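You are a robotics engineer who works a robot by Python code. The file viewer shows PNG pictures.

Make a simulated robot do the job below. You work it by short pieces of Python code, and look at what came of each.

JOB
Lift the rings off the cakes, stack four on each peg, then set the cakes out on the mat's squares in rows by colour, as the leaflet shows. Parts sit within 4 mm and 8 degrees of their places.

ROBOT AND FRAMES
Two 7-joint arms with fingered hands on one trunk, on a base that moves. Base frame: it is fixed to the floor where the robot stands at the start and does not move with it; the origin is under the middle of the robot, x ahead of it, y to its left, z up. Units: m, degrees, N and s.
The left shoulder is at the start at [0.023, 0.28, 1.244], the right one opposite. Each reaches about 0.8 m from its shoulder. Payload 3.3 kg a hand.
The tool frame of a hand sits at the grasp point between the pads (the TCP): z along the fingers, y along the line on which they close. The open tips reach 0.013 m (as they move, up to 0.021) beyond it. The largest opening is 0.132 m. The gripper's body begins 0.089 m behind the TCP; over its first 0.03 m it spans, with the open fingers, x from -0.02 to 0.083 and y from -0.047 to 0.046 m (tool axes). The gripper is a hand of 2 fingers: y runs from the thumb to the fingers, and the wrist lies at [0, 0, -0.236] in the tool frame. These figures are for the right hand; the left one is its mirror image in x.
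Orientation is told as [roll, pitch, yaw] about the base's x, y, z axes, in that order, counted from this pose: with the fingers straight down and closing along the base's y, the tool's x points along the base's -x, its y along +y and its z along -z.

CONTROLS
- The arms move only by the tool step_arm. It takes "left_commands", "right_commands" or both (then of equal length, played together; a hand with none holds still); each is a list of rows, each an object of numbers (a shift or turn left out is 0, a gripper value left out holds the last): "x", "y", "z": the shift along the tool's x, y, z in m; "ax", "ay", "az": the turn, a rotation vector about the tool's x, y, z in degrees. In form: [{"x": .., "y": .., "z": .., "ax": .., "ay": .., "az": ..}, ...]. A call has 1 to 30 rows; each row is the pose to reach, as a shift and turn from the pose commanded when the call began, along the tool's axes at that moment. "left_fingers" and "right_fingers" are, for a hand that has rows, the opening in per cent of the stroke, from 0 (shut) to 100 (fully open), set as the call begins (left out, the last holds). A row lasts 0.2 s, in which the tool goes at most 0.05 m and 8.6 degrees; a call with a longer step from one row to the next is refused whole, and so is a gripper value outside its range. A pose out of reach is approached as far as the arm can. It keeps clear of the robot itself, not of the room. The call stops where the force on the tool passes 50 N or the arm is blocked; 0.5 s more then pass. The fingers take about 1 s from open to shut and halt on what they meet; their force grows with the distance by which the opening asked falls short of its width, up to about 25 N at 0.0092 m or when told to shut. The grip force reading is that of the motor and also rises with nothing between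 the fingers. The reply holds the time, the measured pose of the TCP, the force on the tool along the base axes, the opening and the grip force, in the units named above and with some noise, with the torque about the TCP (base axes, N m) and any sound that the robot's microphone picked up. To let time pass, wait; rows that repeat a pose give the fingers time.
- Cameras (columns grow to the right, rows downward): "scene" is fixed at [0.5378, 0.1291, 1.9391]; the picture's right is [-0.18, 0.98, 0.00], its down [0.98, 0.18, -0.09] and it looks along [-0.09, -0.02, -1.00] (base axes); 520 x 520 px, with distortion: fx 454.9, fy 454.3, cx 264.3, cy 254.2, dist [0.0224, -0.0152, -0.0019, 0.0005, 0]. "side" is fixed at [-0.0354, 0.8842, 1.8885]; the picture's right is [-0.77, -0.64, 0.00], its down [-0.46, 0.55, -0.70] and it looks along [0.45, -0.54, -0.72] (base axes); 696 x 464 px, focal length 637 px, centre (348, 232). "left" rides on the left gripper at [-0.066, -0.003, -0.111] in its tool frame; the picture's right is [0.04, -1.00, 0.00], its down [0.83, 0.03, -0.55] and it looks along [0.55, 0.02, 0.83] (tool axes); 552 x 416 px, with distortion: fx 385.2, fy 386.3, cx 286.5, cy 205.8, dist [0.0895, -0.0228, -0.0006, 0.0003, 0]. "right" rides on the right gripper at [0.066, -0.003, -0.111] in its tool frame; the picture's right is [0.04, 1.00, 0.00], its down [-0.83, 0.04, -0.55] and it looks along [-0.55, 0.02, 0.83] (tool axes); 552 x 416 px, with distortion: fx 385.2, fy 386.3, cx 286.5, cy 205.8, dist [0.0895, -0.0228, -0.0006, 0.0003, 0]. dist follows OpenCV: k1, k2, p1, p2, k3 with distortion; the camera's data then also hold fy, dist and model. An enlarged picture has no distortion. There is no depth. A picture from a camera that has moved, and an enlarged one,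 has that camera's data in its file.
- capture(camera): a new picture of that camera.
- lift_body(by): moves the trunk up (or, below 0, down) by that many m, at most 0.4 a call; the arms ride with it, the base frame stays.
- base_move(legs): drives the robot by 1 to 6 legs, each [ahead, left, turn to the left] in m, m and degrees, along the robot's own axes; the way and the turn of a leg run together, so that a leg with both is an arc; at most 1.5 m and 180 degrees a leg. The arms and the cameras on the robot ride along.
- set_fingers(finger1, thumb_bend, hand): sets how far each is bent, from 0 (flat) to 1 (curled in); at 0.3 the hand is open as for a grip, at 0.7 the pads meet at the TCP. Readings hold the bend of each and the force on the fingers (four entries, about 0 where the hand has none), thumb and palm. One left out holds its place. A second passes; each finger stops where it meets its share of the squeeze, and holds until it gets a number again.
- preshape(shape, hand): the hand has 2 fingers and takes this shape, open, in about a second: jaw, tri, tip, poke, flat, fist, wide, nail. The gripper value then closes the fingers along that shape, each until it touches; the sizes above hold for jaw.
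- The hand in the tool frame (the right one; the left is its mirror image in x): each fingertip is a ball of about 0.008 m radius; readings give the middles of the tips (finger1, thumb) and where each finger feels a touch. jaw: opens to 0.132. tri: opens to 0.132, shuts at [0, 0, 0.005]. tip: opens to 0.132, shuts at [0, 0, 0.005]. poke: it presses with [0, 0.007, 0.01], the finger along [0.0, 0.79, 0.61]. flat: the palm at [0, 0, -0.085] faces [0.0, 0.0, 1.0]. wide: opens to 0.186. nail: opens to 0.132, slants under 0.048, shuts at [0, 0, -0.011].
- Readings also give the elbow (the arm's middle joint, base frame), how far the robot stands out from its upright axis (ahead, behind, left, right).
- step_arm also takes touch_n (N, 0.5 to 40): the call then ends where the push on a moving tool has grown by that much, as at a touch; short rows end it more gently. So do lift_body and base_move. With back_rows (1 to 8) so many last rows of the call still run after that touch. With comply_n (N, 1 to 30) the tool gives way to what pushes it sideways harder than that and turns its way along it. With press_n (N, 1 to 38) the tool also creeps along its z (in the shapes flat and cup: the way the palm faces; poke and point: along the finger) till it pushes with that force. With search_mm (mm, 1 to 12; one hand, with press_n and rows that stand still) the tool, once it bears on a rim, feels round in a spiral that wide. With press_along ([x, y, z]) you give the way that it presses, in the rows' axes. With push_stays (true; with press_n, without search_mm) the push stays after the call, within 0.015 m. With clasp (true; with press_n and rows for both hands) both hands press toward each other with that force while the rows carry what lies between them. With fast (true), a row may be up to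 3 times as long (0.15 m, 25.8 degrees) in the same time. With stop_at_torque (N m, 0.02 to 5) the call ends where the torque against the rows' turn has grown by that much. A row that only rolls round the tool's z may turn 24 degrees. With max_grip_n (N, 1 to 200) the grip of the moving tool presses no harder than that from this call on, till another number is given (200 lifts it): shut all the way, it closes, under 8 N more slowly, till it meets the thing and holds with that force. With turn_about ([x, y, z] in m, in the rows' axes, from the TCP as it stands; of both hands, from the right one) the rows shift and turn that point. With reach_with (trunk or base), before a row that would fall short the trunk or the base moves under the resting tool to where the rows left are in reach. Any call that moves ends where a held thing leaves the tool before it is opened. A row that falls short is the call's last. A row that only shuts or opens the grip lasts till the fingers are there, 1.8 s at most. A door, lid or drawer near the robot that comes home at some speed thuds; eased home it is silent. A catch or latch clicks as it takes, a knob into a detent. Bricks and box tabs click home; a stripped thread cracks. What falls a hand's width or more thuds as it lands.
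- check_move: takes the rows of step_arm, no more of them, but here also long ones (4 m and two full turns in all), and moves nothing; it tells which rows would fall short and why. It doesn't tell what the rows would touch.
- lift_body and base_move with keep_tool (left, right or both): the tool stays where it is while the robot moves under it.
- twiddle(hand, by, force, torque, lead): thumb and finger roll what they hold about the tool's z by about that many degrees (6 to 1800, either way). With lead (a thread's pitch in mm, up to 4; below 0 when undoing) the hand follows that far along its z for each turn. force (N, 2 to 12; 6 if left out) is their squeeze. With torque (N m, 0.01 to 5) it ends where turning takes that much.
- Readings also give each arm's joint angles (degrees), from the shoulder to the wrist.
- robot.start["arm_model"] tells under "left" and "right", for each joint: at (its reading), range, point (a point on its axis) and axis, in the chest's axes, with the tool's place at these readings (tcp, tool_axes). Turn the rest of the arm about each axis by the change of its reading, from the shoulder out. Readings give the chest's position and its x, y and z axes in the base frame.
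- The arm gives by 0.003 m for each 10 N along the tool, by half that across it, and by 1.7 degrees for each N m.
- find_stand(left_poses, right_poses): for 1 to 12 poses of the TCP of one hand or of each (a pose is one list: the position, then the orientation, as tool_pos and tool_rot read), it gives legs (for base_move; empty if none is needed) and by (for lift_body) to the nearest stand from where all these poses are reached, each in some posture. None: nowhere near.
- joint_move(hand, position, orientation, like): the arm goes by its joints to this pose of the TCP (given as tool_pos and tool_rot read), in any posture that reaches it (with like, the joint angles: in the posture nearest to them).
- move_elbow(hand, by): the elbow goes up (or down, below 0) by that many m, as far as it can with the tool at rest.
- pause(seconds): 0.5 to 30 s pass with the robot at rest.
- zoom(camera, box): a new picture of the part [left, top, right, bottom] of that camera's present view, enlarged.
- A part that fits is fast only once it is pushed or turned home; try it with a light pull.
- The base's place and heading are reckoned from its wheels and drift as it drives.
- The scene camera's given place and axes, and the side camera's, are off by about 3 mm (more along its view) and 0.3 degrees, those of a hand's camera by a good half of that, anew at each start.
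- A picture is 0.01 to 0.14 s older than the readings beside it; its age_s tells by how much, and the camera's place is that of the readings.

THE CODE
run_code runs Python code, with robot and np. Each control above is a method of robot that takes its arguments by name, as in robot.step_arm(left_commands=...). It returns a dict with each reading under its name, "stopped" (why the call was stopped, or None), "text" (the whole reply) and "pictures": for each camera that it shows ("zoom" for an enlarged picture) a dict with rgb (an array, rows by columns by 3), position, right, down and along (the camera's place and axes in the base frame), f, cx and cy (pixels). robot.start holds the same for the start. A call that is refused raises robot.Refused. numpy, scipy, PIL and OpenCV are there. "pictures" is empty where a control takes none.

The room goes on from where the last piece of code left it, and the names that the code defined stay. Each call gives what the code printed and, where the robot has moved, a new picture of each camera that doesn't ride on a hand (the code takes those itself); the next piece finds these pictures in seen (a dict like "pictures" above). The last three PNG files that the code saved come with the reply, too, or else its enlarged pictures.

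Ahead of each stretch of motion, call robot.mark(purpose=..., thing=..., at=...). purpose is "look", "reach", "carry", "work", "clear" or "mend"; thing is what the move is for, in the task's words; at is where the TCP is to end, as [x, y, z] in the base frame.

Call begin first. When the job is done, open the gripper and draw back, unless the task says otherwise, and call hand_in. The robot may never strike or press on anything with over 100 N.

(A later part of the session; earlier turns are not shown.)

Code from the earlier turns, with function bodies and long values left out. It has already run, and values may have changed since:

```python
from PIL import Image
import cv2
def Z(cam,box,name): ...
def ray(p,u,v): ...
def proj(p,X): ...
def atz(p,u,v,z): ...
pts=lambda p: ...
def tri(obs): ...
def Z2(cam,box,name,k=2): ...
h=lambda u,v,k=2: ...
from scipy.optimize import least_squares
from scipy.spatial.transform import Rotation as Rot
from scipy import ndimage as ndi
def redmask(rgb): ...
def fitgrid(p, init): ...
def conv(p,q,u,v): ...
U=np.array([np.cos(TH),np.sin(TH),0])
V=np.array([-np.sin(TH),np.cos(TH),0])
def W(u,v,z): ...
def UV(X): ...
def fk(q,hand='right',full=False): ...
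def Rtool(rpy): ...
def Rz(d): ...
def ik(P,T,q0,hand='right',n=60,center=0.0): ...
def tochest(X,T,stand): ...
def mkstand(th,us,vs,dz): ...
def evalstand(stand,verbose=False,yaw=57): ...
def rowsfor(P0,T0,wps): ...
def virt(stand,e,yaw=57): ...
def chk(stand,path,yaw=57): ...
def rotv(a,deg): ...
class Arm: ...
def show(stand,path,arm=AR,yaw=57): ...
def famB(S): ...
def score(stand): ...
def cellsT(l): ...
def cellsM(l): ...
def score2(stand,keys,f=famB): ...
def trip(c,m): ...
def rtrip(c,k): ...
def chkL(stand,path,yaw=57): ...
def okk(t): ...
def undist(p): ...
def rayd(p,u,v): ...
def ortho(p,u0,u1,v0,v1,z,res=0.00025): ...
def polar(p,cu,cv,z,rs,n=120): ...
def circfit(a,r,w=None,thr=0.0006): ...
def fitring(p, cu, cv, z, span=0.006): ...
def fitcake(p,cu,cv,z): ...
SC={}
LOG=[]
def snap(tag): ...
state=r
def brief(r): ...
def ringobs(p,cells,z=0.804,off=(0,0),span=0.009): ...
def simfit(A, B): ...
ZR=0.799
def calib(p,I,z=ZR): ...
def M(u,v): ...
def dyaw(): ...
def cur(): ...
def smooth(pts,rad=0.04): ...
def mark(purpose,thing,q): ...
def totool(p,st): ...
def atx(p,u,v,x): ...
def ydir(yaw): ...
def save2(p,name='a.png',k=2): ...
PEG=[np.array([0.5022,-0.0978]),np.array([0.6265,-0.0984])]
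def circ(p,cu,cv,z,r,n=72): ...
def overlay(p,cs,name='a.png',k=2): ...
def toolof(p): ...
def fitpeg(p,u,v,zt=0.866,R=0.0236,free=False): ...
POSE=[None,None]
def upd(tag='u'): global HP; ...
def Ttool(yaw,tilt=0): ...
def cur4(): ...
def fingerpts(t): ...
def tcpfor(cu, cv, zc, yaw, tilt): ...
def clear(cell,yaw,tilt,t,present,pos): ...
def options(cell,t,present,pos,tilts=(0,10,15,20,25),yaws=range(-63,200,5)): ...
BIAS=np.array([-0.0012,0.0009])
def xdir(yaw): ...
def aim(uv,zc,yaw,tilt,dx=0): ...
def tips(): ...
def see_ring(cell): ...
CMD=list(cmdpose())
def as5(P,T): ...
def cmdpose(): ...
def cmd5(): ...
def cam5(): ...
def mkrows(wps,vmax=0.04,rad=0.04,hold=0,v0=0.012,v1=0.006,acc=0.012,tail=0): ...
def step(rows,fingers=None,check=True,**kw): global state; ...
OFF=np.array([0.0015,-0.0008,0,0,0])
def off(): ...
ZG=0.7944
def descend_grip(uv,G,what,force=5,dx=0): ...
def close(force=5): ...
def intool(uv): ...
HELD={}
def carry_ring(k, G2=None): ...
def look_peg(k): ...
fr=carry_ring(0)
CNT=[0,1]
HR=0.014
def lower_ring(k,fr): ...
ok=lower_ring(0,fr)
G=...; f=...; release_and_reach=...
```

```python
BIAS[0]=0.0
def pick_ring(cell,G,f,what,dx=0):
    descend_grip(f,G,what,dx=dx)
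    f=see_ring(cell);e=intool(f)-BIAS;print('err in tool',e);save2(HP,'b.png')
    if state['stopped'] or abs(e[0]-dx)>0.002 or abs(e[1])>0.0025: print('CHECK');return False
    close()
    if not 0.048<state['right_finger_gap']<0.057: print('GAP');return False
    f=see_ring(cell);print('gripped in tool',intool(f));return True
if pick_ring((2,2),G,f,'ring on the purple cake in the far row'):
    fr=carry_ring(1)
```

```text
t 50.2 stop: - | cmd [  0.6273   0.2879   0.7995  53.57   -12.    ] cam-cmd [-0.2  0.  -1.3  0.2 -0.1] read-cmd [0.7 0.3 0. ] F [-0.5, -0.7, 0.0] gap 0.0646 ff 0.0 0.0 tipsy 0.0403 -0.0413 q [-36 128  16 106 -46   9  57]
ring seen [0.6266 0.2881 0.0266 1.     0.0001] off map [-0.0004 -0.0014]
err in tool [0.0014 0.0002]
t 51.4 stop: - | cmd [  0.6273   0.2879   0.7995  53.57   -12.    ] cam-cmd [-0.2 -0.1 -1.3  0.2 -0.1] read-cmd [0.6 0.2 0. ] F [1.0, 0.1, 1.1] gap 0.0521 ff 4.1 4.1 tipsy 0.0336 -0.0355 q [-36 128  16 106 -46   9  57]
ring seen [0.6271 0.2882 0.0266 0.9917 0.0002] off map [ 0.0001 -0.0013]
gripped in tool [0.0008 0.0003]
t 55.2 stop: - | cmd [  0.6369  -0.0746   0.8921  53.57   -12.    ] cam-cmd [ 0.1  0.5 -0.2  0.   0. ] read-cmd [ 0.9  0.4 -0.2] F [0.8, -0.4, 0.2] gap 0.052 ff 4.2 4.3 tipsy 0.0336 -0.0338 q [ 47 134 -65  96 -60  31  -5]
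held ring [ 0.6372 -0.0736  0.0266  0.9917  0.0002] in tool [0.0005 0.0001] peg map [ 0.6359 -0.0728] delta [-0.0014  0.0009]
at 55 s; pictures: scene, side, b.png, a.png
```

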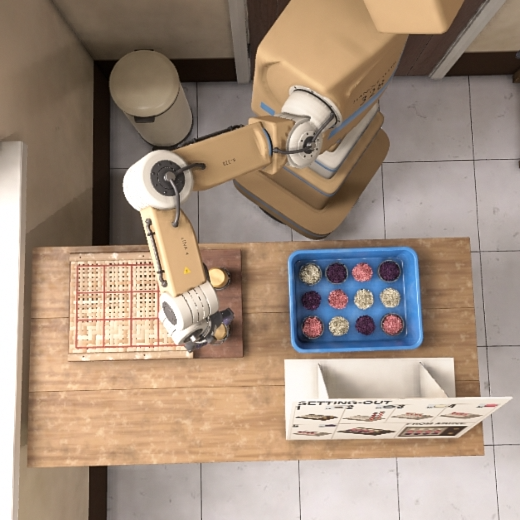

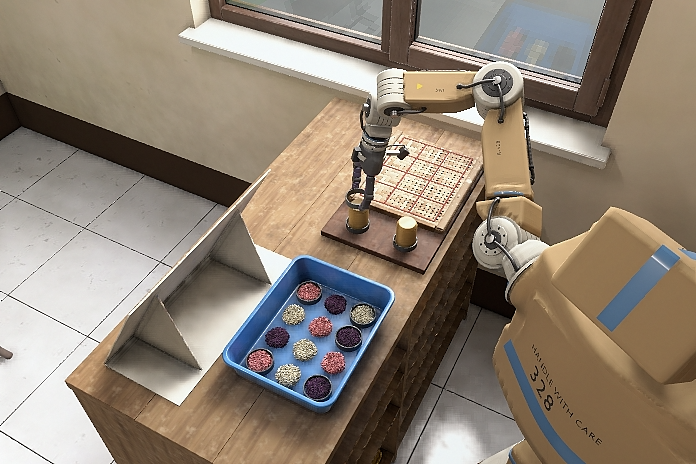

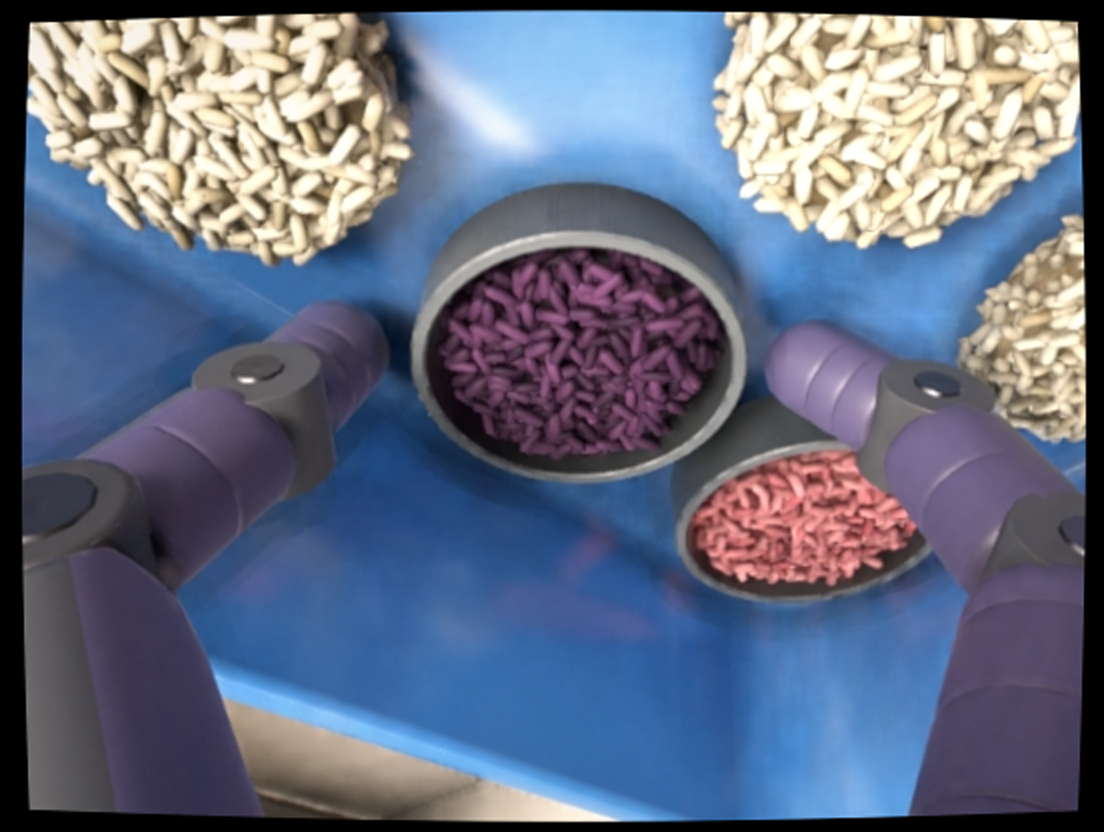

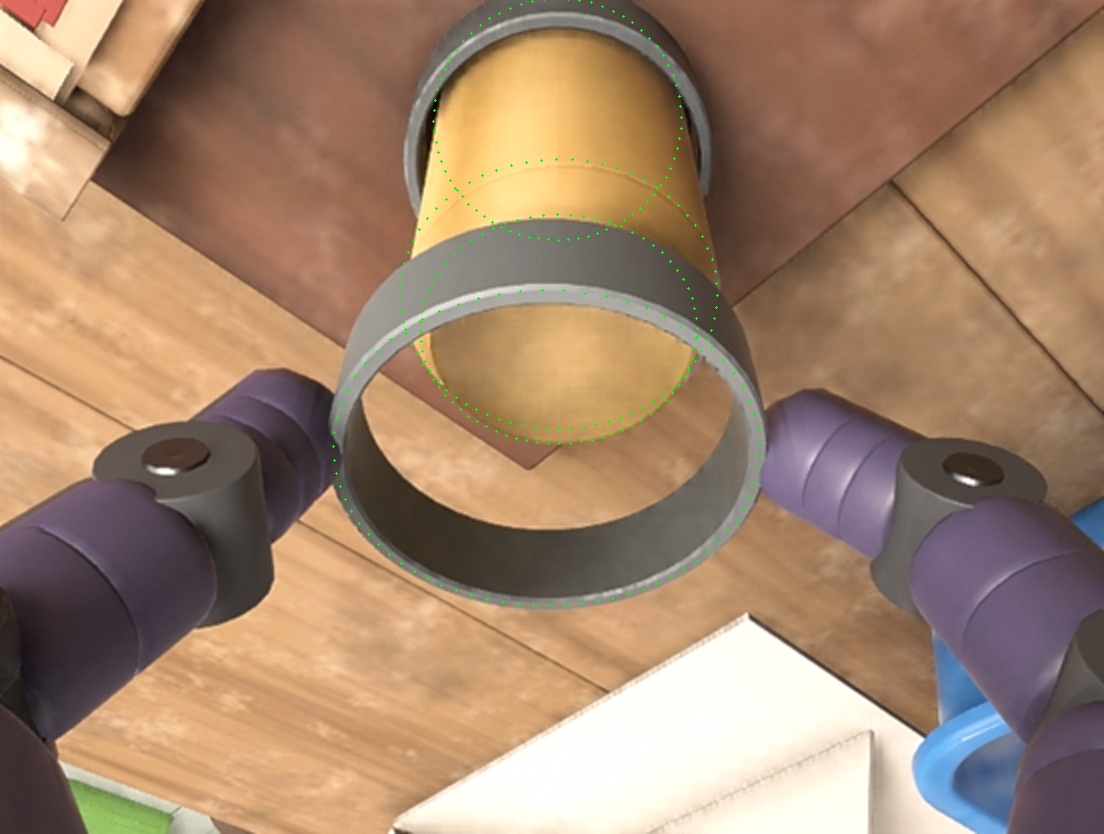

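```python
def fitpeg(p,u,v,zt=0.865,R=0.024,n=0):
    from scipy.spatial import ConvexHull
    I=ndi.gaussian_filter(p['rgb'].astype(float),(0.6,0.6,0))
    def hull(t): 
        pts=np.vstack([circ(p,t[0],t[1],zt,R-0.0038),circ(p,t[0],t[1],zt-0.008,R),circ(p,t[0],t[1],zt-0.066+0.014*n,R)]);H=ConvexHull(pts);return pts[H.vertices],H.equations
    t=np.array([u,v]);mm=p['f']/0.15*0.001
    for it in range(3):
        pts,E=hull(t);q=np.vstack([pts,pts[:1]]);s=np.r_[0,np.cumsum(np.linalg.norm(np.diff(q,axis=0),axis=1))]
        ss=np.linspace(0,s[-1],200,endpoint=False);Q=np.c_[np.interp(ss,s,q[:,0]),np.interp(ss,s,q[:,1])]
        N=E[(Q@E[:,:2].T+E[:,2]).argmax(1),:2];d=np.arange(-5*mm,5*mm,0.25)
        m=(Q[:,None]+N[:,None]*d[None,:,None]).astype(np.float32);J=cv2.remap(I.astype(np.float32),m[...,0],m[...,1],cv2.INTER_LINEAR)
        r,g,b=J[...,0],J[...,1],J[...,2];y=(g-b)/(g+b+1);grey=((r-b)/(r+b+1)<0.08).any(1)
        k=-ndi.gaussian_filter1d(y,3,axis=1,order=1);k[:,:4]=0;k[:,-4:]=0;i=k.argmax(1)
        inn=y[:,:6].mean(1);outn=y[:,-6:].mean(1);ok=(~grey)&(inn>0.17)&(inn-outn>0.04)
        P=(Q+N*d[i][:,None])[ok]
        def res(t): E=hull(t)[1];return (P@E[:,:2].T+E[:,2]).max(1)
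        t=least_squares(res,t,loss='cauchy',f_scale=0.4*mm,x_scale=1e-3).x
    return t,len(P),np.median(abs(res(t)))/mm,P
for p in LOG:
    c=UV(toolof(p)[0])
    if c[1]<0 and c[2]>0.88:
        k=int(c[0]>0.57);pg=M(*PEG[k]);x=fitpeg(p,*pg);print(k,c,x[0]-pg,x[1:3])
HZ=robot.zoom(camera='right',box=[130,5,450,330])['pictures']['zoom']
x=fitpeg(HZ,*M(*PEG[1]),n=1);print(x[0]-M(*PEG[1]),x[1:3])
overlay(HZ,[(*x[0],0.865,0.0202),(*x[0],0.857,0.024)])
im=np.array(Image.open('a.png'))
for q in x[3]:cv2.circle(im,(int(q[0]*2+.5),int(q[1]*2+.5)),2,(255,0,0),-1)
Image.fromarray(im).save('a.png')
```

```text
1 [ 0.6337 -0.0728  0.896 ] [-0.0004  0.0012] (147, np.float64(0.25383683132773305))
1 [ 0.6337 -0.0728  0.896 ] [-0.0004  0.0012] (147, np.float64(0.26046444915170325))
0 [ 0.511  -0.0774  0.8909] [ 0.0002 -0.0003] (145, np.float64(0.1586826516162701))
1 [ 0.6369 -0.0741  0.8919] [-0.0001  0.0007] (70, np.float64(0.15533282822688882))
[-0.0001  0.0005] (69, np.float64(0.1610191252847258))
at 55 s; pictures: a.png
```

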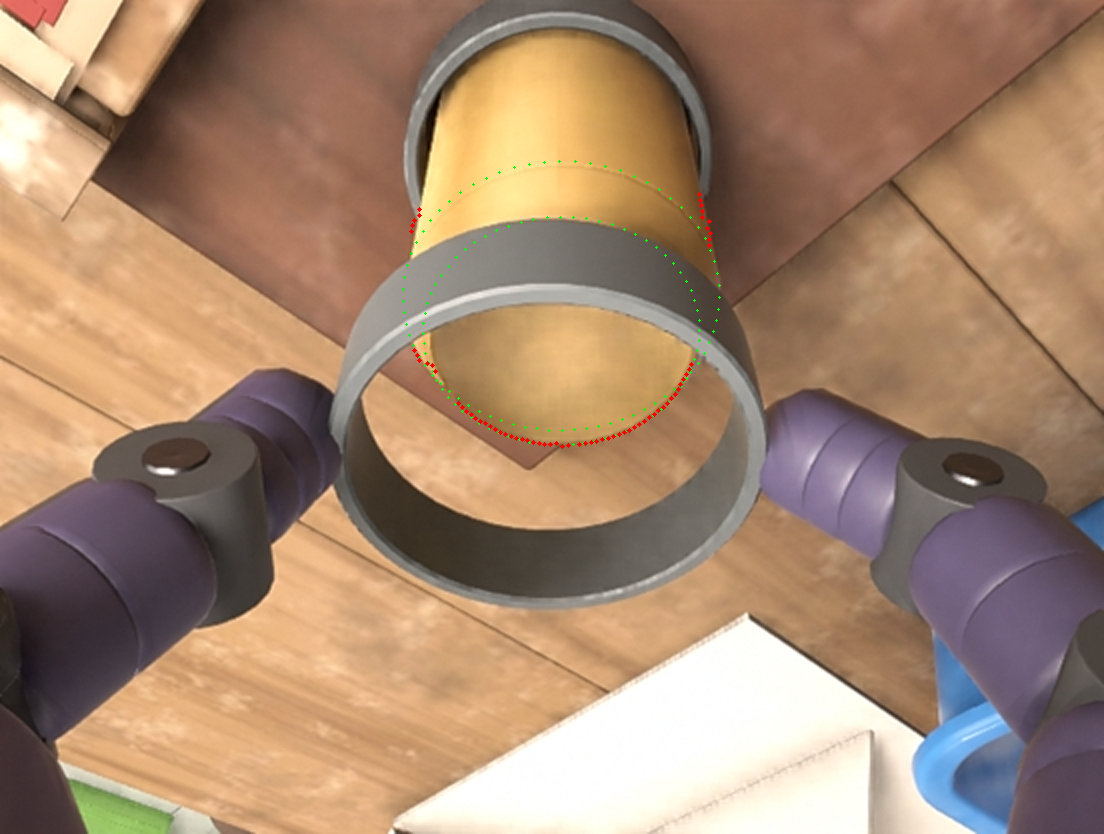

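```python
def look_peg(k):
    tp=tips();z=tp[2]+HELD['dz'];fr=fitring(HP,tp[0],tp[1],z,0.005)
    pg=M(*PEG[k]);x=fitpeg(HP,*pg,n=CNT[k])
    print('held ring',fr,'in tool',intool(fr),'peg seen-map',x[0]-pg,x[1:3],'delta',x[0]-fr[:2])
    good=x[1]>30 and x[2]<0.4 and np.linalg.norm(x[0]-pg)<0.003 and fr[3]>0.8
    overlay(HP,[(*x[0],0.865,0.0202),(*x[0],0.857,0.024),(fr[0],fr[1],z,0.027)])
    return x[0]-fr[:2],good
def lower_ring(k,delta):
    c=cmd5();t=c[:2]+delta
    ze=0.8118+HR*CNT[k]+(-HELD['dz']+0.0047)-0.0052*(1-np.cos(np.radians(c[4])))
    mark('carry','ring down the %s peg'%['near','far'][k],(*t,ze))
    r=step(mkrows([np.r_[t,c[2]-0.008,c[3:]],np.r_[t,ze-0.005,c[3:]]],vmax=0.005,v0=0.005,v1=0.003,rad=0.005),touch_n=3)
    dz=cmd5()[2]-ze;print('seat error mm',round(dz*1e3,1))
    ok=r['stopped'] is not None and abs(dz)<0.0035
    if ok:CNT[k]+=1
    return ok
d,good=look_peg(1)
ok=good and lower_ring(1,d);save2(HP,'b.png')
if ok:
    G=release_and_reach((2,3),59,-23,48,'ring on the pink cake in the far left corner')
    f=see_ring((2,3));print(intool(f));overlay(HP,[(f[0],f[1],ZR,f[2])])
```

```text
held ring [ 0.6372 -0.0736  0.0266  0.9917  0.0002] in tool [0.0005 0.0001] peg seen-map [-0.0001  0.0007] (73, np.float64(0.16236816849365063)) delta [-0.0015  0.0015]
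t 58.7 stop: stopped in row 15 (right hand): the force on the tool changed by as mu | cmd [  0.6352  -0.0729   0.8268  53.5749 -11.9954] cam-cmd [-0.5  1.7 -1.2  0.   0.1] read-cmd [ 0.7  0.2 -0.9] F [-0.1, -0.9, 0.3] gap 0.052 ff 4.4 4.9 tipsy 0.0336 -0.0338 q [ 53 129 -76  99 -53  22  -4]
seat error mm 2.3
t 59.6 stop: - | cmd [  0.6352  -0.0729   0.8268  53.5749 -11.9954] cam-cmd [-1.1 -0.5 -0.7 -0.1  0.1] read-cmd [ 0.5 -0.1 -0.6] F [0.2, 0.5, -1.2] gap 0.0626 ff 0.0 0.1 tipsy 0.0392 -0.0405 q [ 53 129 -77  99 -53  22  -4]
t 63.4 stop: - | cmd [  0.625    0.3527   0.8448  60.57   -23.    ] cam-cmd [-2.6  1.  -1.7  0.   0.1] read-cmd [-0.8  0.3 -1.3] F [0.2, -0.1, 0.0] gap 0.0626 ff 0.1 0.1 tipsy 0.0392 -0.0405 q [-34 130  22 110 -45   2  56]
ring seen [0.6226 0.355  0.0267 1.     0.0001] off map [-0.002  -0.0003]
[0.0009 0.0008]
at 63 s; pictures: scene, side, b.png, a.png
```

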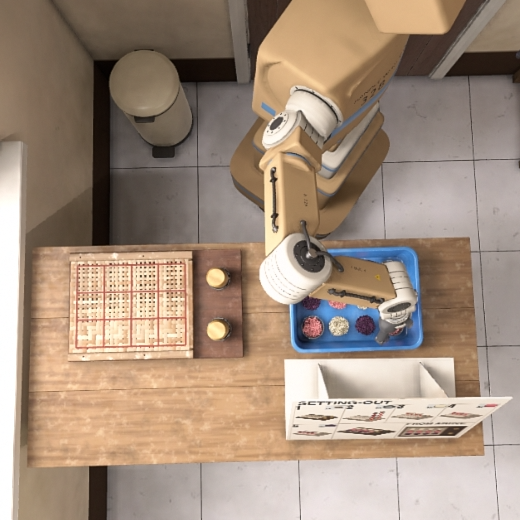

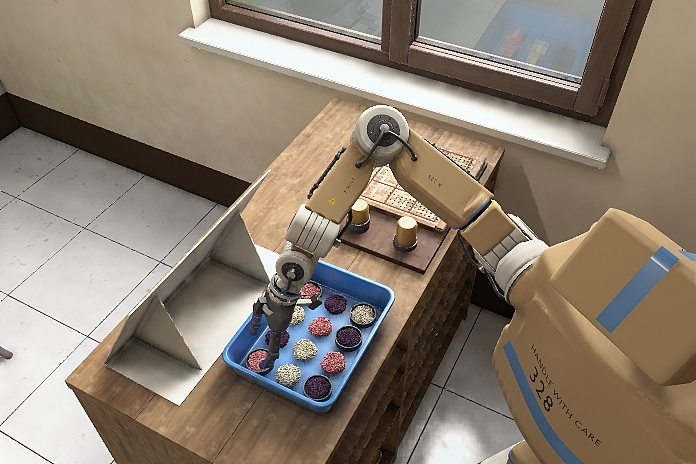

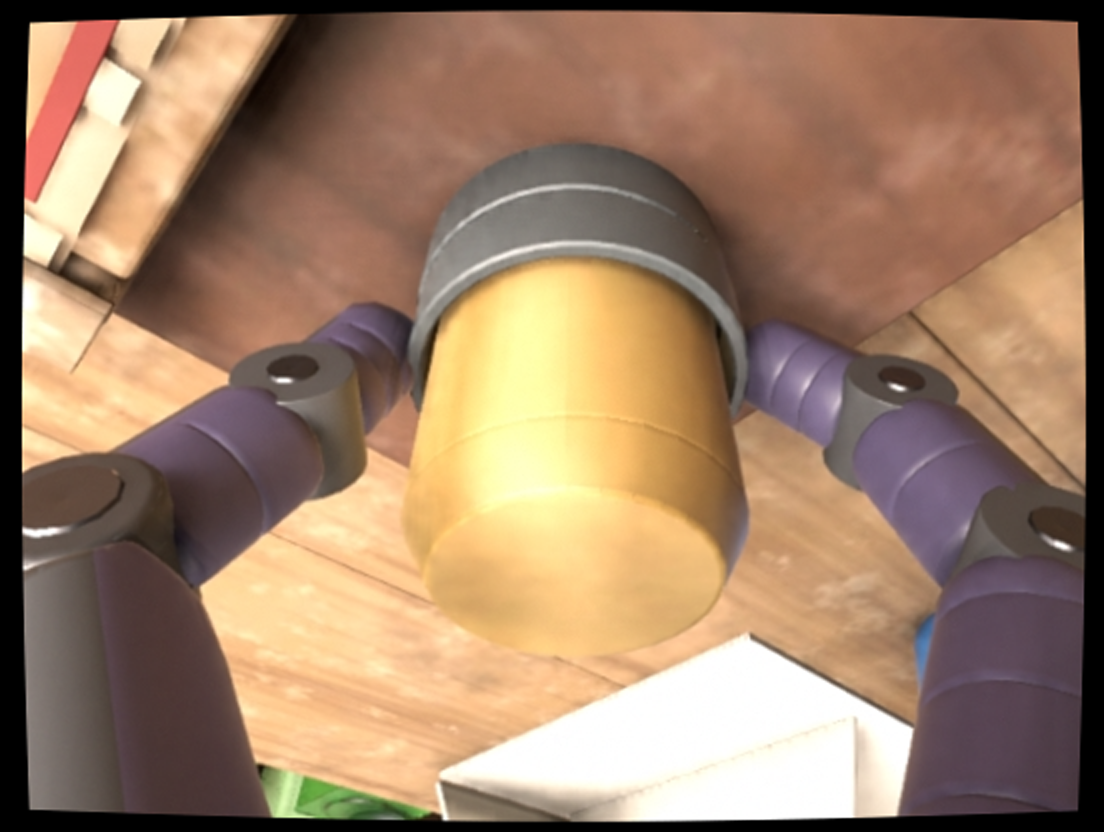

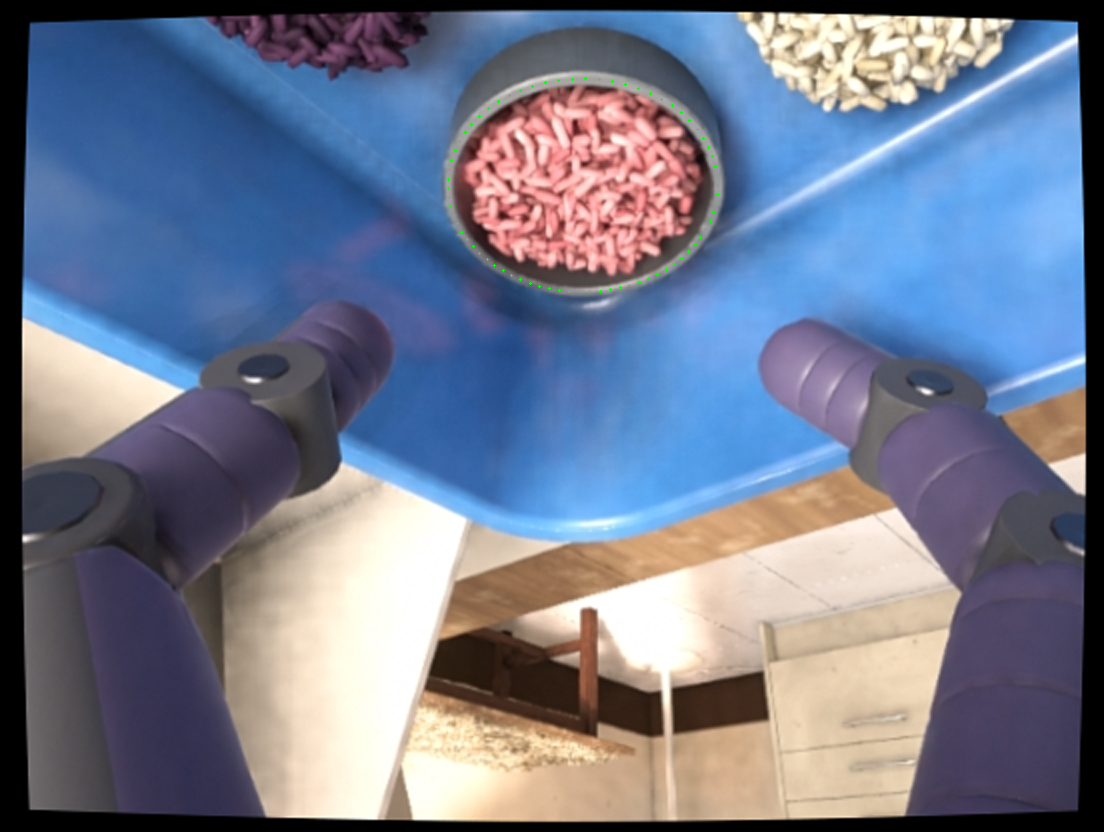

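```python
RM=0.02705
def tipsc(): return UV(CMD[0]+0.0052*CMD[1][:,2])
def ring3(p,u,v,z,span=0.005):
    f=fitring(p,u,v,z,span);cp=UV(p['position']);X=cp+(np.r_[f[:2],z]-cp)*RM/f[2];return X,f
def see_ring(cell):
    X,f=ring3(HP,*M(*SC[cell][:2]),ZR);Y=X-tips()+tipsc()
    print('ring fit',f[2:],'in cmd frame',Y,'off map',Y[:2]-M(*SC[cell][:2]),'in tool',intool(X));overlay(HP,[(f[0],f[1],ZR,f[2])]);return Y
def intoolc(Y):
    d=np.array(Y[:2])-tipsc()[:2];y=cmd5()[3];return np.array([d@xdir(y),d@ydir(y)])
def descend_grip(Y,G,what,dx=0):
    g=aim(Y,ZG,*G,dx);c=cmd5()
    mark('reach',what,g)
    return step(mkrows([np.r_[g[:2],c[2]-0.015,g[3:]],g],vmax=0.005,v0=0.005,v1=0.003,rad=0.008),touch_n=3)
def pick_ring(cell,G,Y,what,dx=0):
    descend_grip(Y,G,what,dx=dx)
    Y=see_ring(cell);e=intoolc(Y)-BIAS;print('err in tool',e);save2(HP,'b.png')
    if state['stopped'] or abs(e[0]-dx)>0.002 or abs(e[1])>0.0025: print('CHECK');return False
    close()
    if not 0.048<state['right_finger_gap']<0.057: print('GAP');return False
    Y=see_ring(cell);HELD['dz']=Y[2]-tipsc()[2];return True
def carry_ring(k,G2=None):
    c=cmd5();G2=G2 or (c[3],c[4])
    g=aim(M(*PEG[k]),0.887,*G2)+OFF*0.5
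    mark('carry','ring to the %s peg'%['near','far'][k],g)
    step(mkrows([np.r_[c[:2],0.900,c[3:]],g],v0=0.004,acc=0.007,vmax=0.04,rad=0.03))
    return look_peg(k)
def look_peg(k):
    p=dict(HP);p['position']=HP['position']+W(*(tipsc()-tips()))  # camera as the commanded pose puts it
    tp=tipsc();X,fr=ring3(p,tp[0],tp[1],tp[2]+HELD['dz'])
    pg=M(*PEG[k]);x=fitpeg(p,*pg,n=CNT[k])
    print('held ring',fr[2:],'dz',X[2]-tp[2],HELD['dz'],'in tool',intoolc(X),'peg seen-map',x[0]-pg,x[1:3],'delta',x[0]-X[:2])
    good=x[1]>30 and x[2]<0.4 and np.linalg.norm(x[0]-pg)<0.004 and fr[3]>0.8
    overlay(p,[(*x[0],0.865,0.0202),(*x[0],0.857,0.024),(*X,0.027)])
    return x[0]-X[:2],good
def lower_ring(k,delta):
    c=cmd5();t=c[:2]+delta
    ze=0.8118+HR*CNT[k]+(-HELD['dz']+0.0047)-0.0052*(1-np.cos(np.radians(c[4])))
    mark('carry','ring down the %s peg'%['near','far'][k],(*t,ze))
    r=step(mkrows([np.r_[t,c[2]-0.008,c[3:]],np.r_[t,ze-0.005,c[3:]]],vmax=0.005,v0=0.005,v1=0.003,rad=0.005),touch_n=3)
    dz=cmd5()[2]-ze;print('seat error mm',round(dz*1e3,1))
    ok=r['stopped'] is not None and abs(dz)<0.0035
    if ok:CNT[k]+=1
    return ok
BIAS[:]=[0.0,0.0004]
Y=see_ring((2,3))
if pick_ring((2,3),G,Y,'ring on the pink cake in the far left corner',dx=-0.0005):
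    d,good=carry_ring(1)
```

```text
ring fit [0.0267 1.     0.0001] in cmd frame [0.626  0.355  0.7992] off map [ 0.0014 -0.0003] in tool [-0.0003  0.0008]
t 65.8 stop: - | cmd [  0.6246   0.3529   0.7992  60.57   -23.    ] cam-cmd [-0.9  0.8 -2.1 -0.   0. ] read-cmd [-0.9  0.6 -0.7] F [-0.3, -0.2, -0.5] gap 0.0626 ff 0.0 0.0 tipsy 0.0392 -0.0405 q [-42 129  22 109 -40  -4  56]
ring fit [0.0263 1.     0.0001] in cmd frame [0.6258 0.3554 0.7989] off map [0.0012 0.0001] in tool [-0.0006  0.0008]
err in tool [-0.0006  0.0004]
t 66.8 stop: - | cmd [  0.6246   0.3529   0.7992  60.57   -23.    ] cam-cmd [-0.9  1.  -1.8 -0.   0. ] read-cmd [-0.9  0.7 -0.4] F [-0.1, -0.3, 0.5] gap 0.052 ff 4.2 4.2 tipsy 0.0341 -0.035 q [-42 129  22 109 -40  -4  56]
ring fit [0.0264 1.     0.0002] in cmd frame [0.626  0.3555 0.7988] off map [0.0015 0.0002] in tool [-0.0009  0.0006]
t 68.2 stop: stopped in row 5 (right hand): the held thing left the tool; the comma | cmd [  0.6241   0.3531   0.8365  60.6451 -23.1595] cam-cmd [-1.8  1.4 -1.  -0.1  0.3] read-cmd [-0.1  0.5 -0.3] F [1.0, -0.5, 0.4] gap 0.0304 ff 0.1 0.0 tipsy 0.0217 -0.0238 q [-35 130  22 110 -44   1  56]
numpy/_core/fromnumeric.py:3860: RuntimeWarning: Mean of empty slice.
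  return _methods._mean(a, axis=axis, dtype=dtype,
numpy/_core/_methods.py:144: RuntimeWarning: invalid value encountered in scalar divide
  ret = ret.dtype.type(ret / rcount)
held ring [0.0304 0.325  0.0001] dz 0.012843624032330081 0.004441193241132568 in tool [ 0.0085 -0.001 ] peg seen-map [0. 0.] (0, np.float64(nan)) delta [ 0.0153 -0.4204]
at 68 s; pictures: scene, side, b.png, a.png
```

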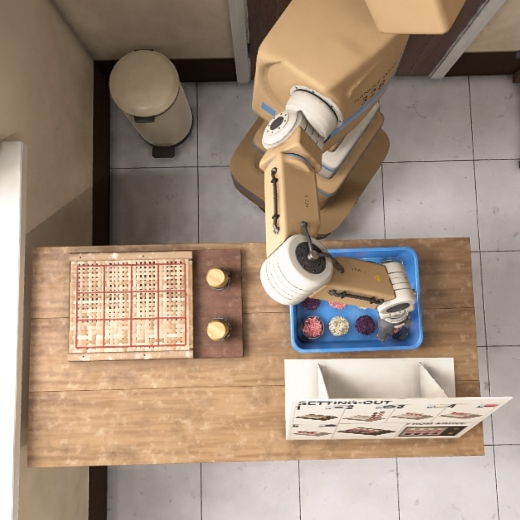

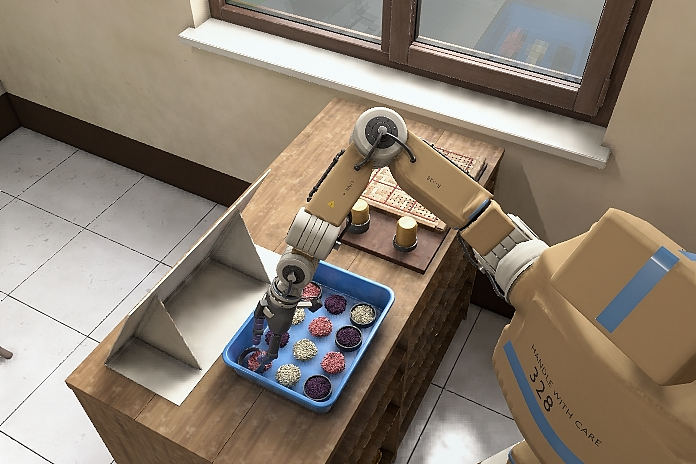

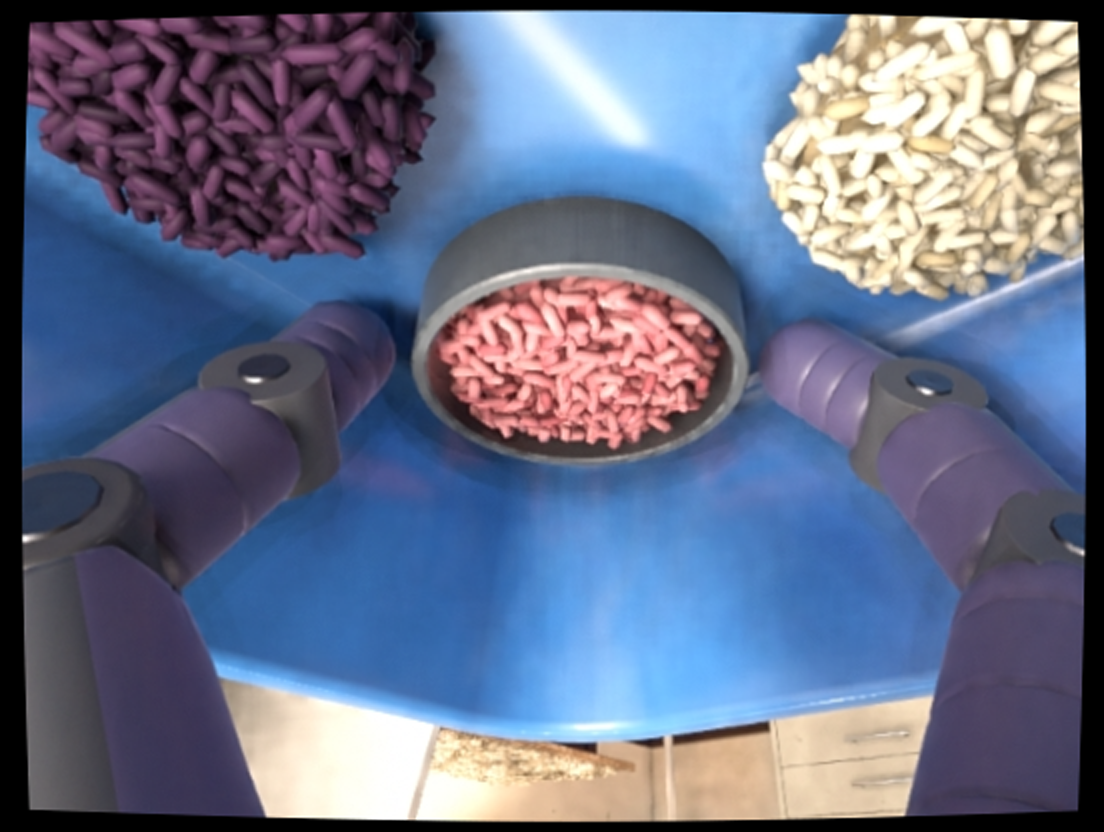

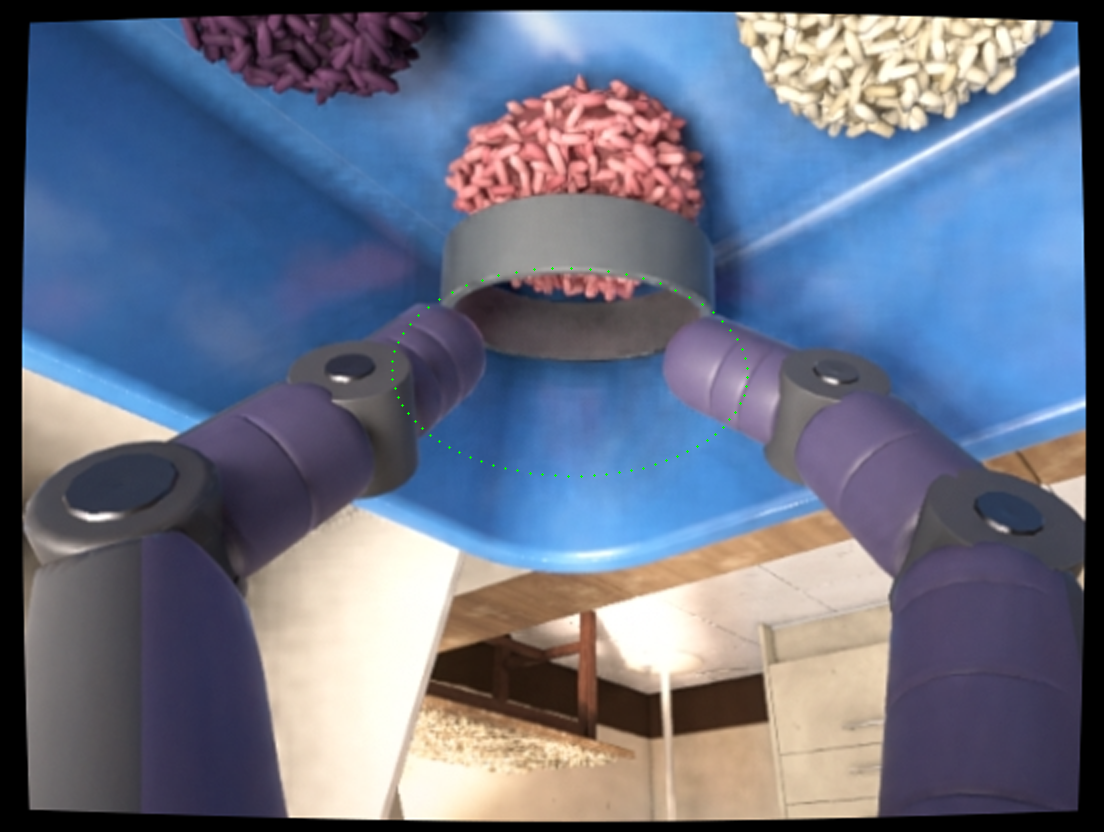

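```python
print(state['text'])
upd()
A_=Z2('side',[205,320,321,397],'a.png')
B_=Z2('scene',[350,280,437,367],'b.png')
C_=Z2('right',[190,20,390,200],'c.png')
```

```text
time_s: 68.2
left_tool_pos: [-0.2672, 0.6883, 0.8297]
left_tool_rot: [0.0, 0.1, 67.6]
left_contact_force: [-0.2, -0.8, -0.3]
left_ft_torque: [0.03, -0.01, -0.01]
left_finger_gap: 0.1316
left_gripper_force: 0.1
left_shape: jaw
left_bend: [0.3, 0.3]
left_finger forces: [0.0, 0.0, 0.0, 0.0, 0.0, 0.0]
left_fingertips: [[0.0, 0.074, 0.0048], [-0.0001, -0.0751, 0.0045]]
left_joint angles: [-29.4, 143.2, 12.5, 117.9, -41.2, 22.8, -119.2]
left_elbow: [-0.3885, 0.5597, 1.2598]
right_tool_pos: [0.5366, 0.4759, 0.8362]
right_tool_rot: [0.0, -23.1, 60.7]
right_contact_force: [1.0, -0.5, 0.4]
right_ft_torque: [-0.01, -0.02, -0.01]
right_finger_gap: 0.0304
right_gripper_force: 0.1
right_shape: jaw
right_bend: [0.62, 0.6]
right_finger forces: [0.1, 0.0, 0.1, 0.1, 0.0, 0.0]
right_fingertips: [[-0.0001, 0.0217, 0.0044], [-0.0006, -0.0238, 0.0046]]
right_joint angles: [-35.0, 129.7, 22.1, 109.7, -43.8, 1.1, 56.2]
right_elbow: [0.4847, 0.1888, 1.2127]
right joints allow a turn about the tool's z of: [120.0, -230.0]
trunk travel left (down, up): [-0.36, 0.401]
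robot x, y, heading: [-0.0432, 0.2117, 67.6]
stands out: [0.479, 0.298, 0.522, 0.574]
chest position: [-0.0331, 0.2319, 1.0778]
chest axes: [[0.3788, 0.9224, -0.0751], [-0.925, 0.3799, 0.0004], [0.0289, 0.0693, 0.9972]]
stopped in row 5 (right hand): the held thing left the tool; the commanded pose is now the measured one
at 69 s; pictures: a.png, b.png, c.png
```

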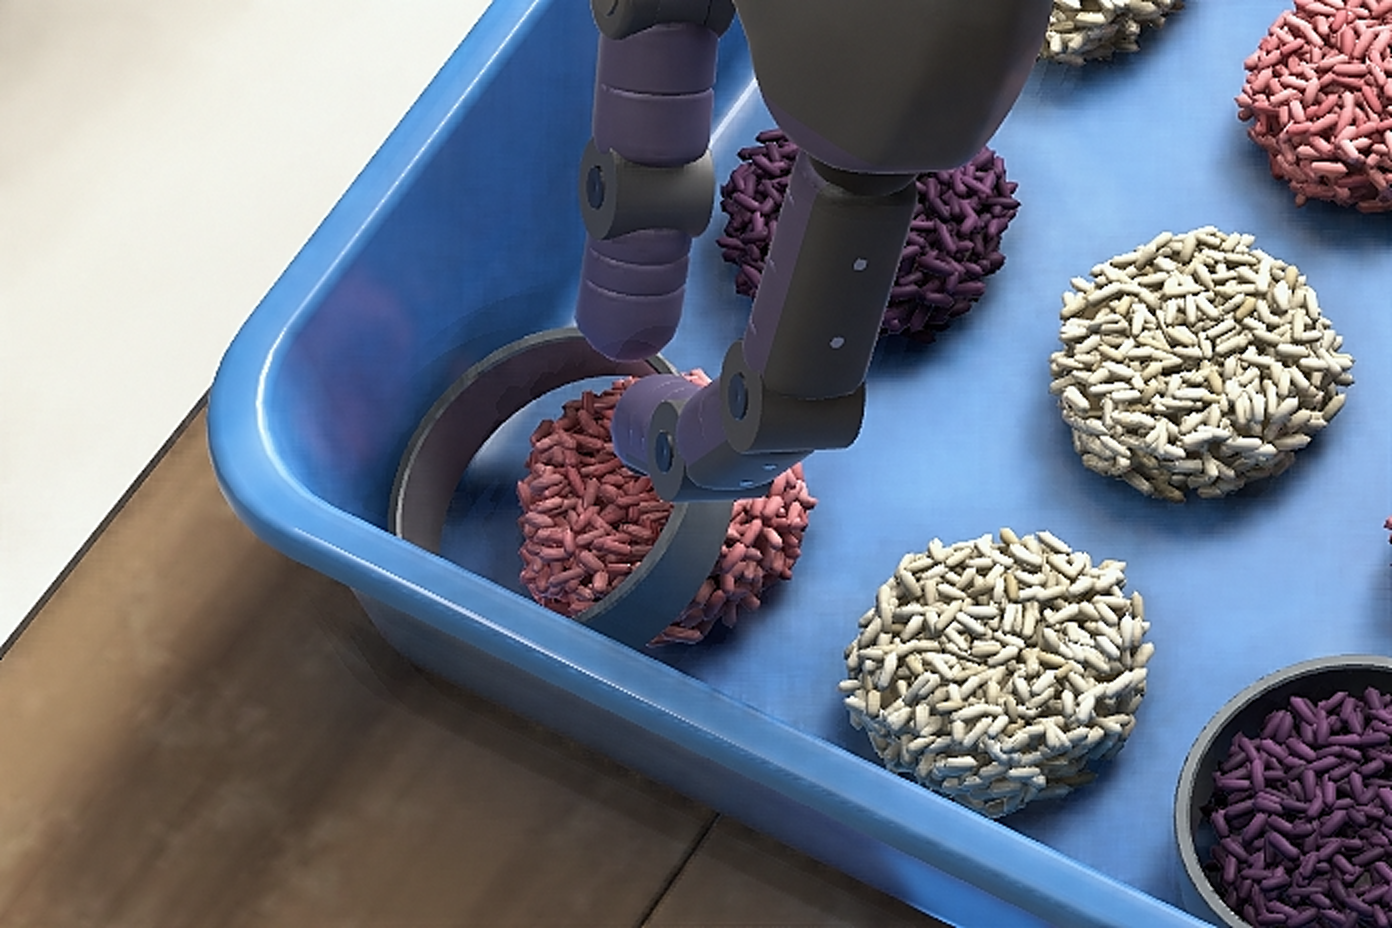

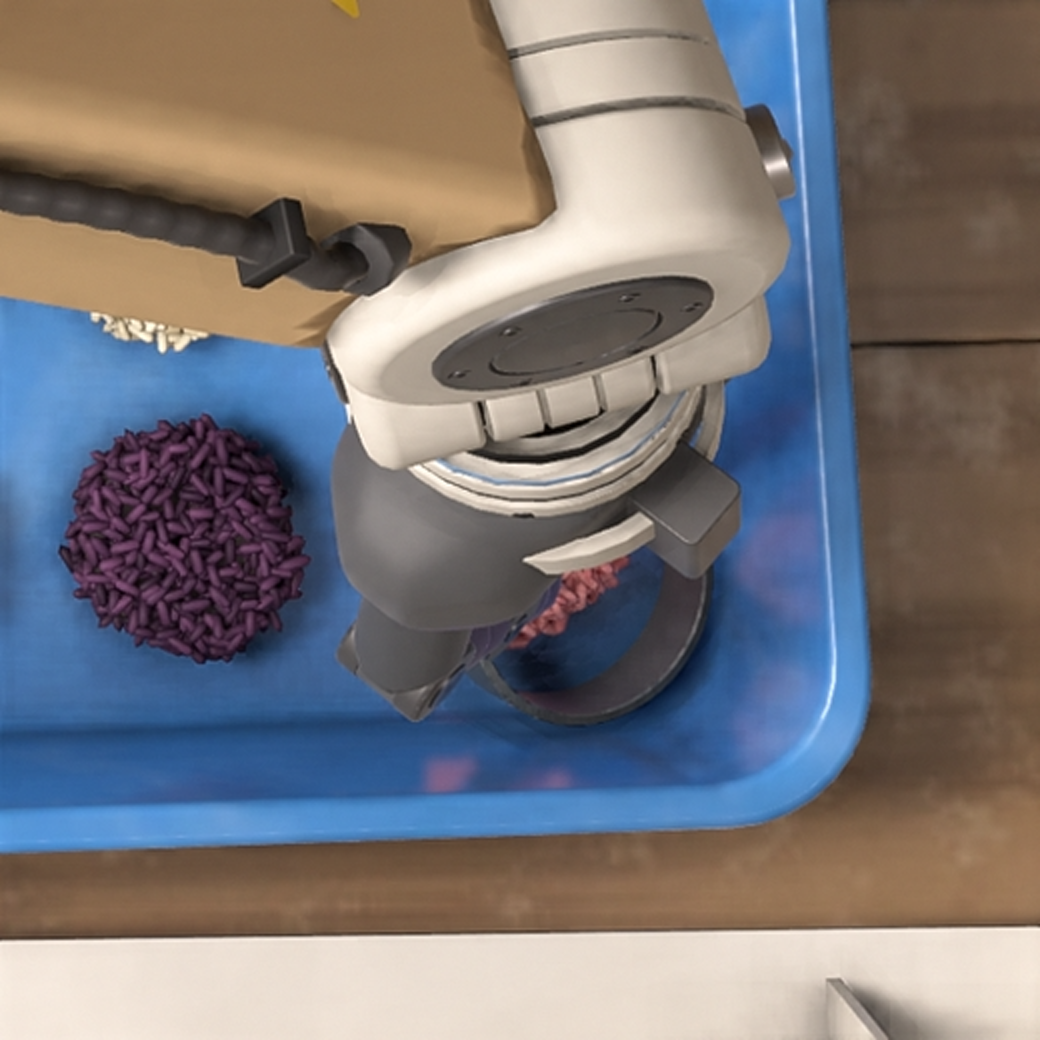

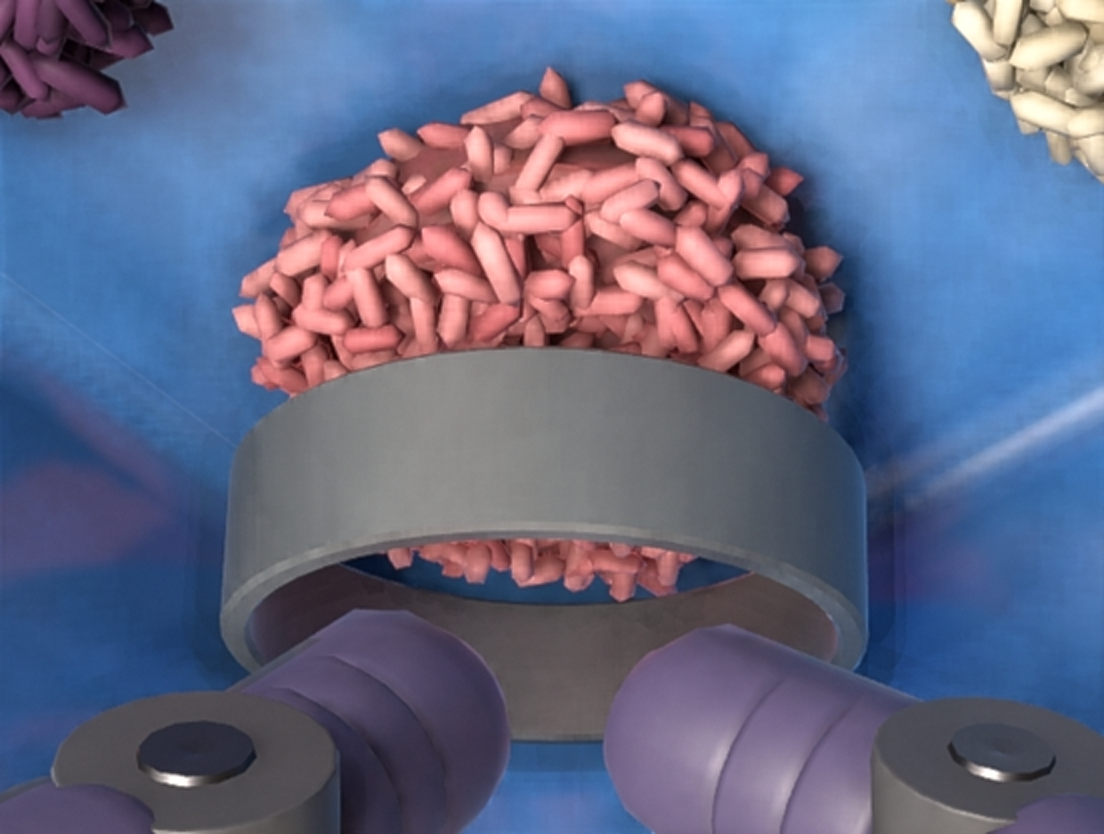

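```python
p=dict(C_);P_,T_=toolof(C_);p['position']=C_['position']+(CMD[0]-P_)
def circ3(p,c,n,r,hh,N=360):
    n=n/np.linalg.norm(n);e1=np.cross(n,[0,1,0]);e1/=np.linalg.norm(e1);e2=np.cross(n,e1);a=np.arange(N)*2*np.pi/N
    X=c+hh*n+r*(np.cos(a)[:,None]*e1+np.sin(a)[:,None]*e2);return proj(p,X[:,:1]*U+X[:,1:2]*V+X[:,2:]*np.array([0,0,1.]))
obs=[((0.0282,-0.007),[(548,347),(400,362),(700,368),(290,398),(800,402),(238,447),(850,452)]),
     ((0.0282,0.007),[(548,522),(400,532),(700,540),(290,562),(800,572),(221,625),(867,628),(560,742)]),
     ((0.0259,0.007),[(548,540),(400,551),(700,557),(245,625),(836,628)]),
     ((0.0259,-0.007),[(560,603),(450,596),(680,594),(350,567)])]
def res(x):
    o=[]
    for (r,hh),pts in obs:
        q=circ3(p,x[:3],np.array([x[3],x[4],1.]),r,hh,1440)
        o+=[np.linalg.norm(q-h(*t),axis=1).min() for t in pts]
    return np.array(o)
c0=M(*SC[2,3][:2])
from scipy.optimize import minimize
s=minimize(lambda y:(res(np.r_[c0[0]+y[0]/1e3,c0[1]+y[1]/1e3,0.8+y[2]/1e3,y[3]/50,y[4]/50])**2).sum(),[12,12,1,12,12],method='Nelder-Mead',options=dict(maxiter=1500,xatol=.02,fatol=.01))
y=s.x;X=np.r_[c0[0]+y[0]/1e3,c0[1]+y[1]/1e3,0.8+y[2]/1e3,y[3]/50,y[4]/50];print(X,X[:2]-c0,'tilt',np.degrees(np.arctan(np.hypot(*X[3:]))),res(X).round(1))
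print('cake near edge',UV(atz(p,*h(560,85),0.787))[:2]-c0,'far',UV(atz(p,*h(560,588),0.795))[:2]-c0,'left',UV(atz(p,*h(245,320),0.792))[:2]-c0,'right',UV(atz(p,*h(838,330),0.792))[:2]-c0)
# creep record of the earlier rings
for i,q in enumerate(LOG):
    P_,T_=toolof(q);tp=UV(P_+0.0052*T_[:,2])
    if tp[2]<0.80 or (tp[1]<0 and tp[2]>0.88):
        try:
            X_,f_=ring3(q,tp[0],tp[1],tp[2]+0.0045);d=T_.T@(W(*X_)-W(*tp));e=as5(P_,T_);print(i,e[[0,1,2,4]].round(3),((X_-tp)[:2]@xdir(e[3])*1e3).round(2),((X_-tp)[:2]@ydir(e[3])*1e3).round(2),((X_-tp)[2]*1e3).round(2),f_[3:])
        except Exception as ex: pass
save2(LOG[-3],'a.png');save2(LOG[-4],'b.png')
```

```text
[0.6358 0.3673 0.801  0.2482 0.2958] [0.0112 0.012 ] tilt 21.115053521425438 [1.6 0.4 0.6 1.1 2.2 0.1 0.5 1.  0.4 0.2 0.6 0.6 0.3 1.5 1.6 2.  2.5 1.6 1.8 0.1 0.3 0.3 1.  0.9]
cake near edge [-0.0143 -0.0178] far [0.0154 0.0194] left [ 0.0175 -0.0199] right [-0.0204  0.0116]
3 [ 0.561  0.223  0.798 -0.139] -1.62 -3.22 6.98 [1.     0.0001]
4 [ 0.563  0.222  0.798 -0.056] -0.51 0.72 6.15 [1.     0.0001]
5 [ 0.634 -0.073  0.896  0.148] -1.7 0.52 5.84 [1.     0.0002]
6 [ 0.634 -0.073  0.896  0.148] -1.69 0.52 5.87 [1.     0.0001]
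11 [0.561 0.287 0.8   0.126] -0.85 1.22 3.97 [1.     0.0001]
12 [0.561 0.286 0.799 0.091] -1.44 0.5 4.82 [0.9917 0.0002]
13 [ 0.511 -0.077  0.891  0.096] -2.31 0.64 4.32 [0.975  0.0002]
17 [  0.627   0.288   0.798 -12.088] -0.16 0.61 4.27 [1.     0.0001]
18 [  0.627   0.288   0.798 -12.068] -0.71 0.37 4.37 [0.9917 0.0002]
19 [  0.637  -0.074   0.892 -11.976] -1.0 0.18 4.33 [0.9833 0.0002]
23 [  0.624   0.354   0.797 -22.961] -0.67 0.79 4.44 [1.     0.0002]
24 [  0.624   0.354   0.797 -22.984] -0.9 0.65 4.42 [1.     0.0002]
at 69 s; pictures: a.png, b.png
```

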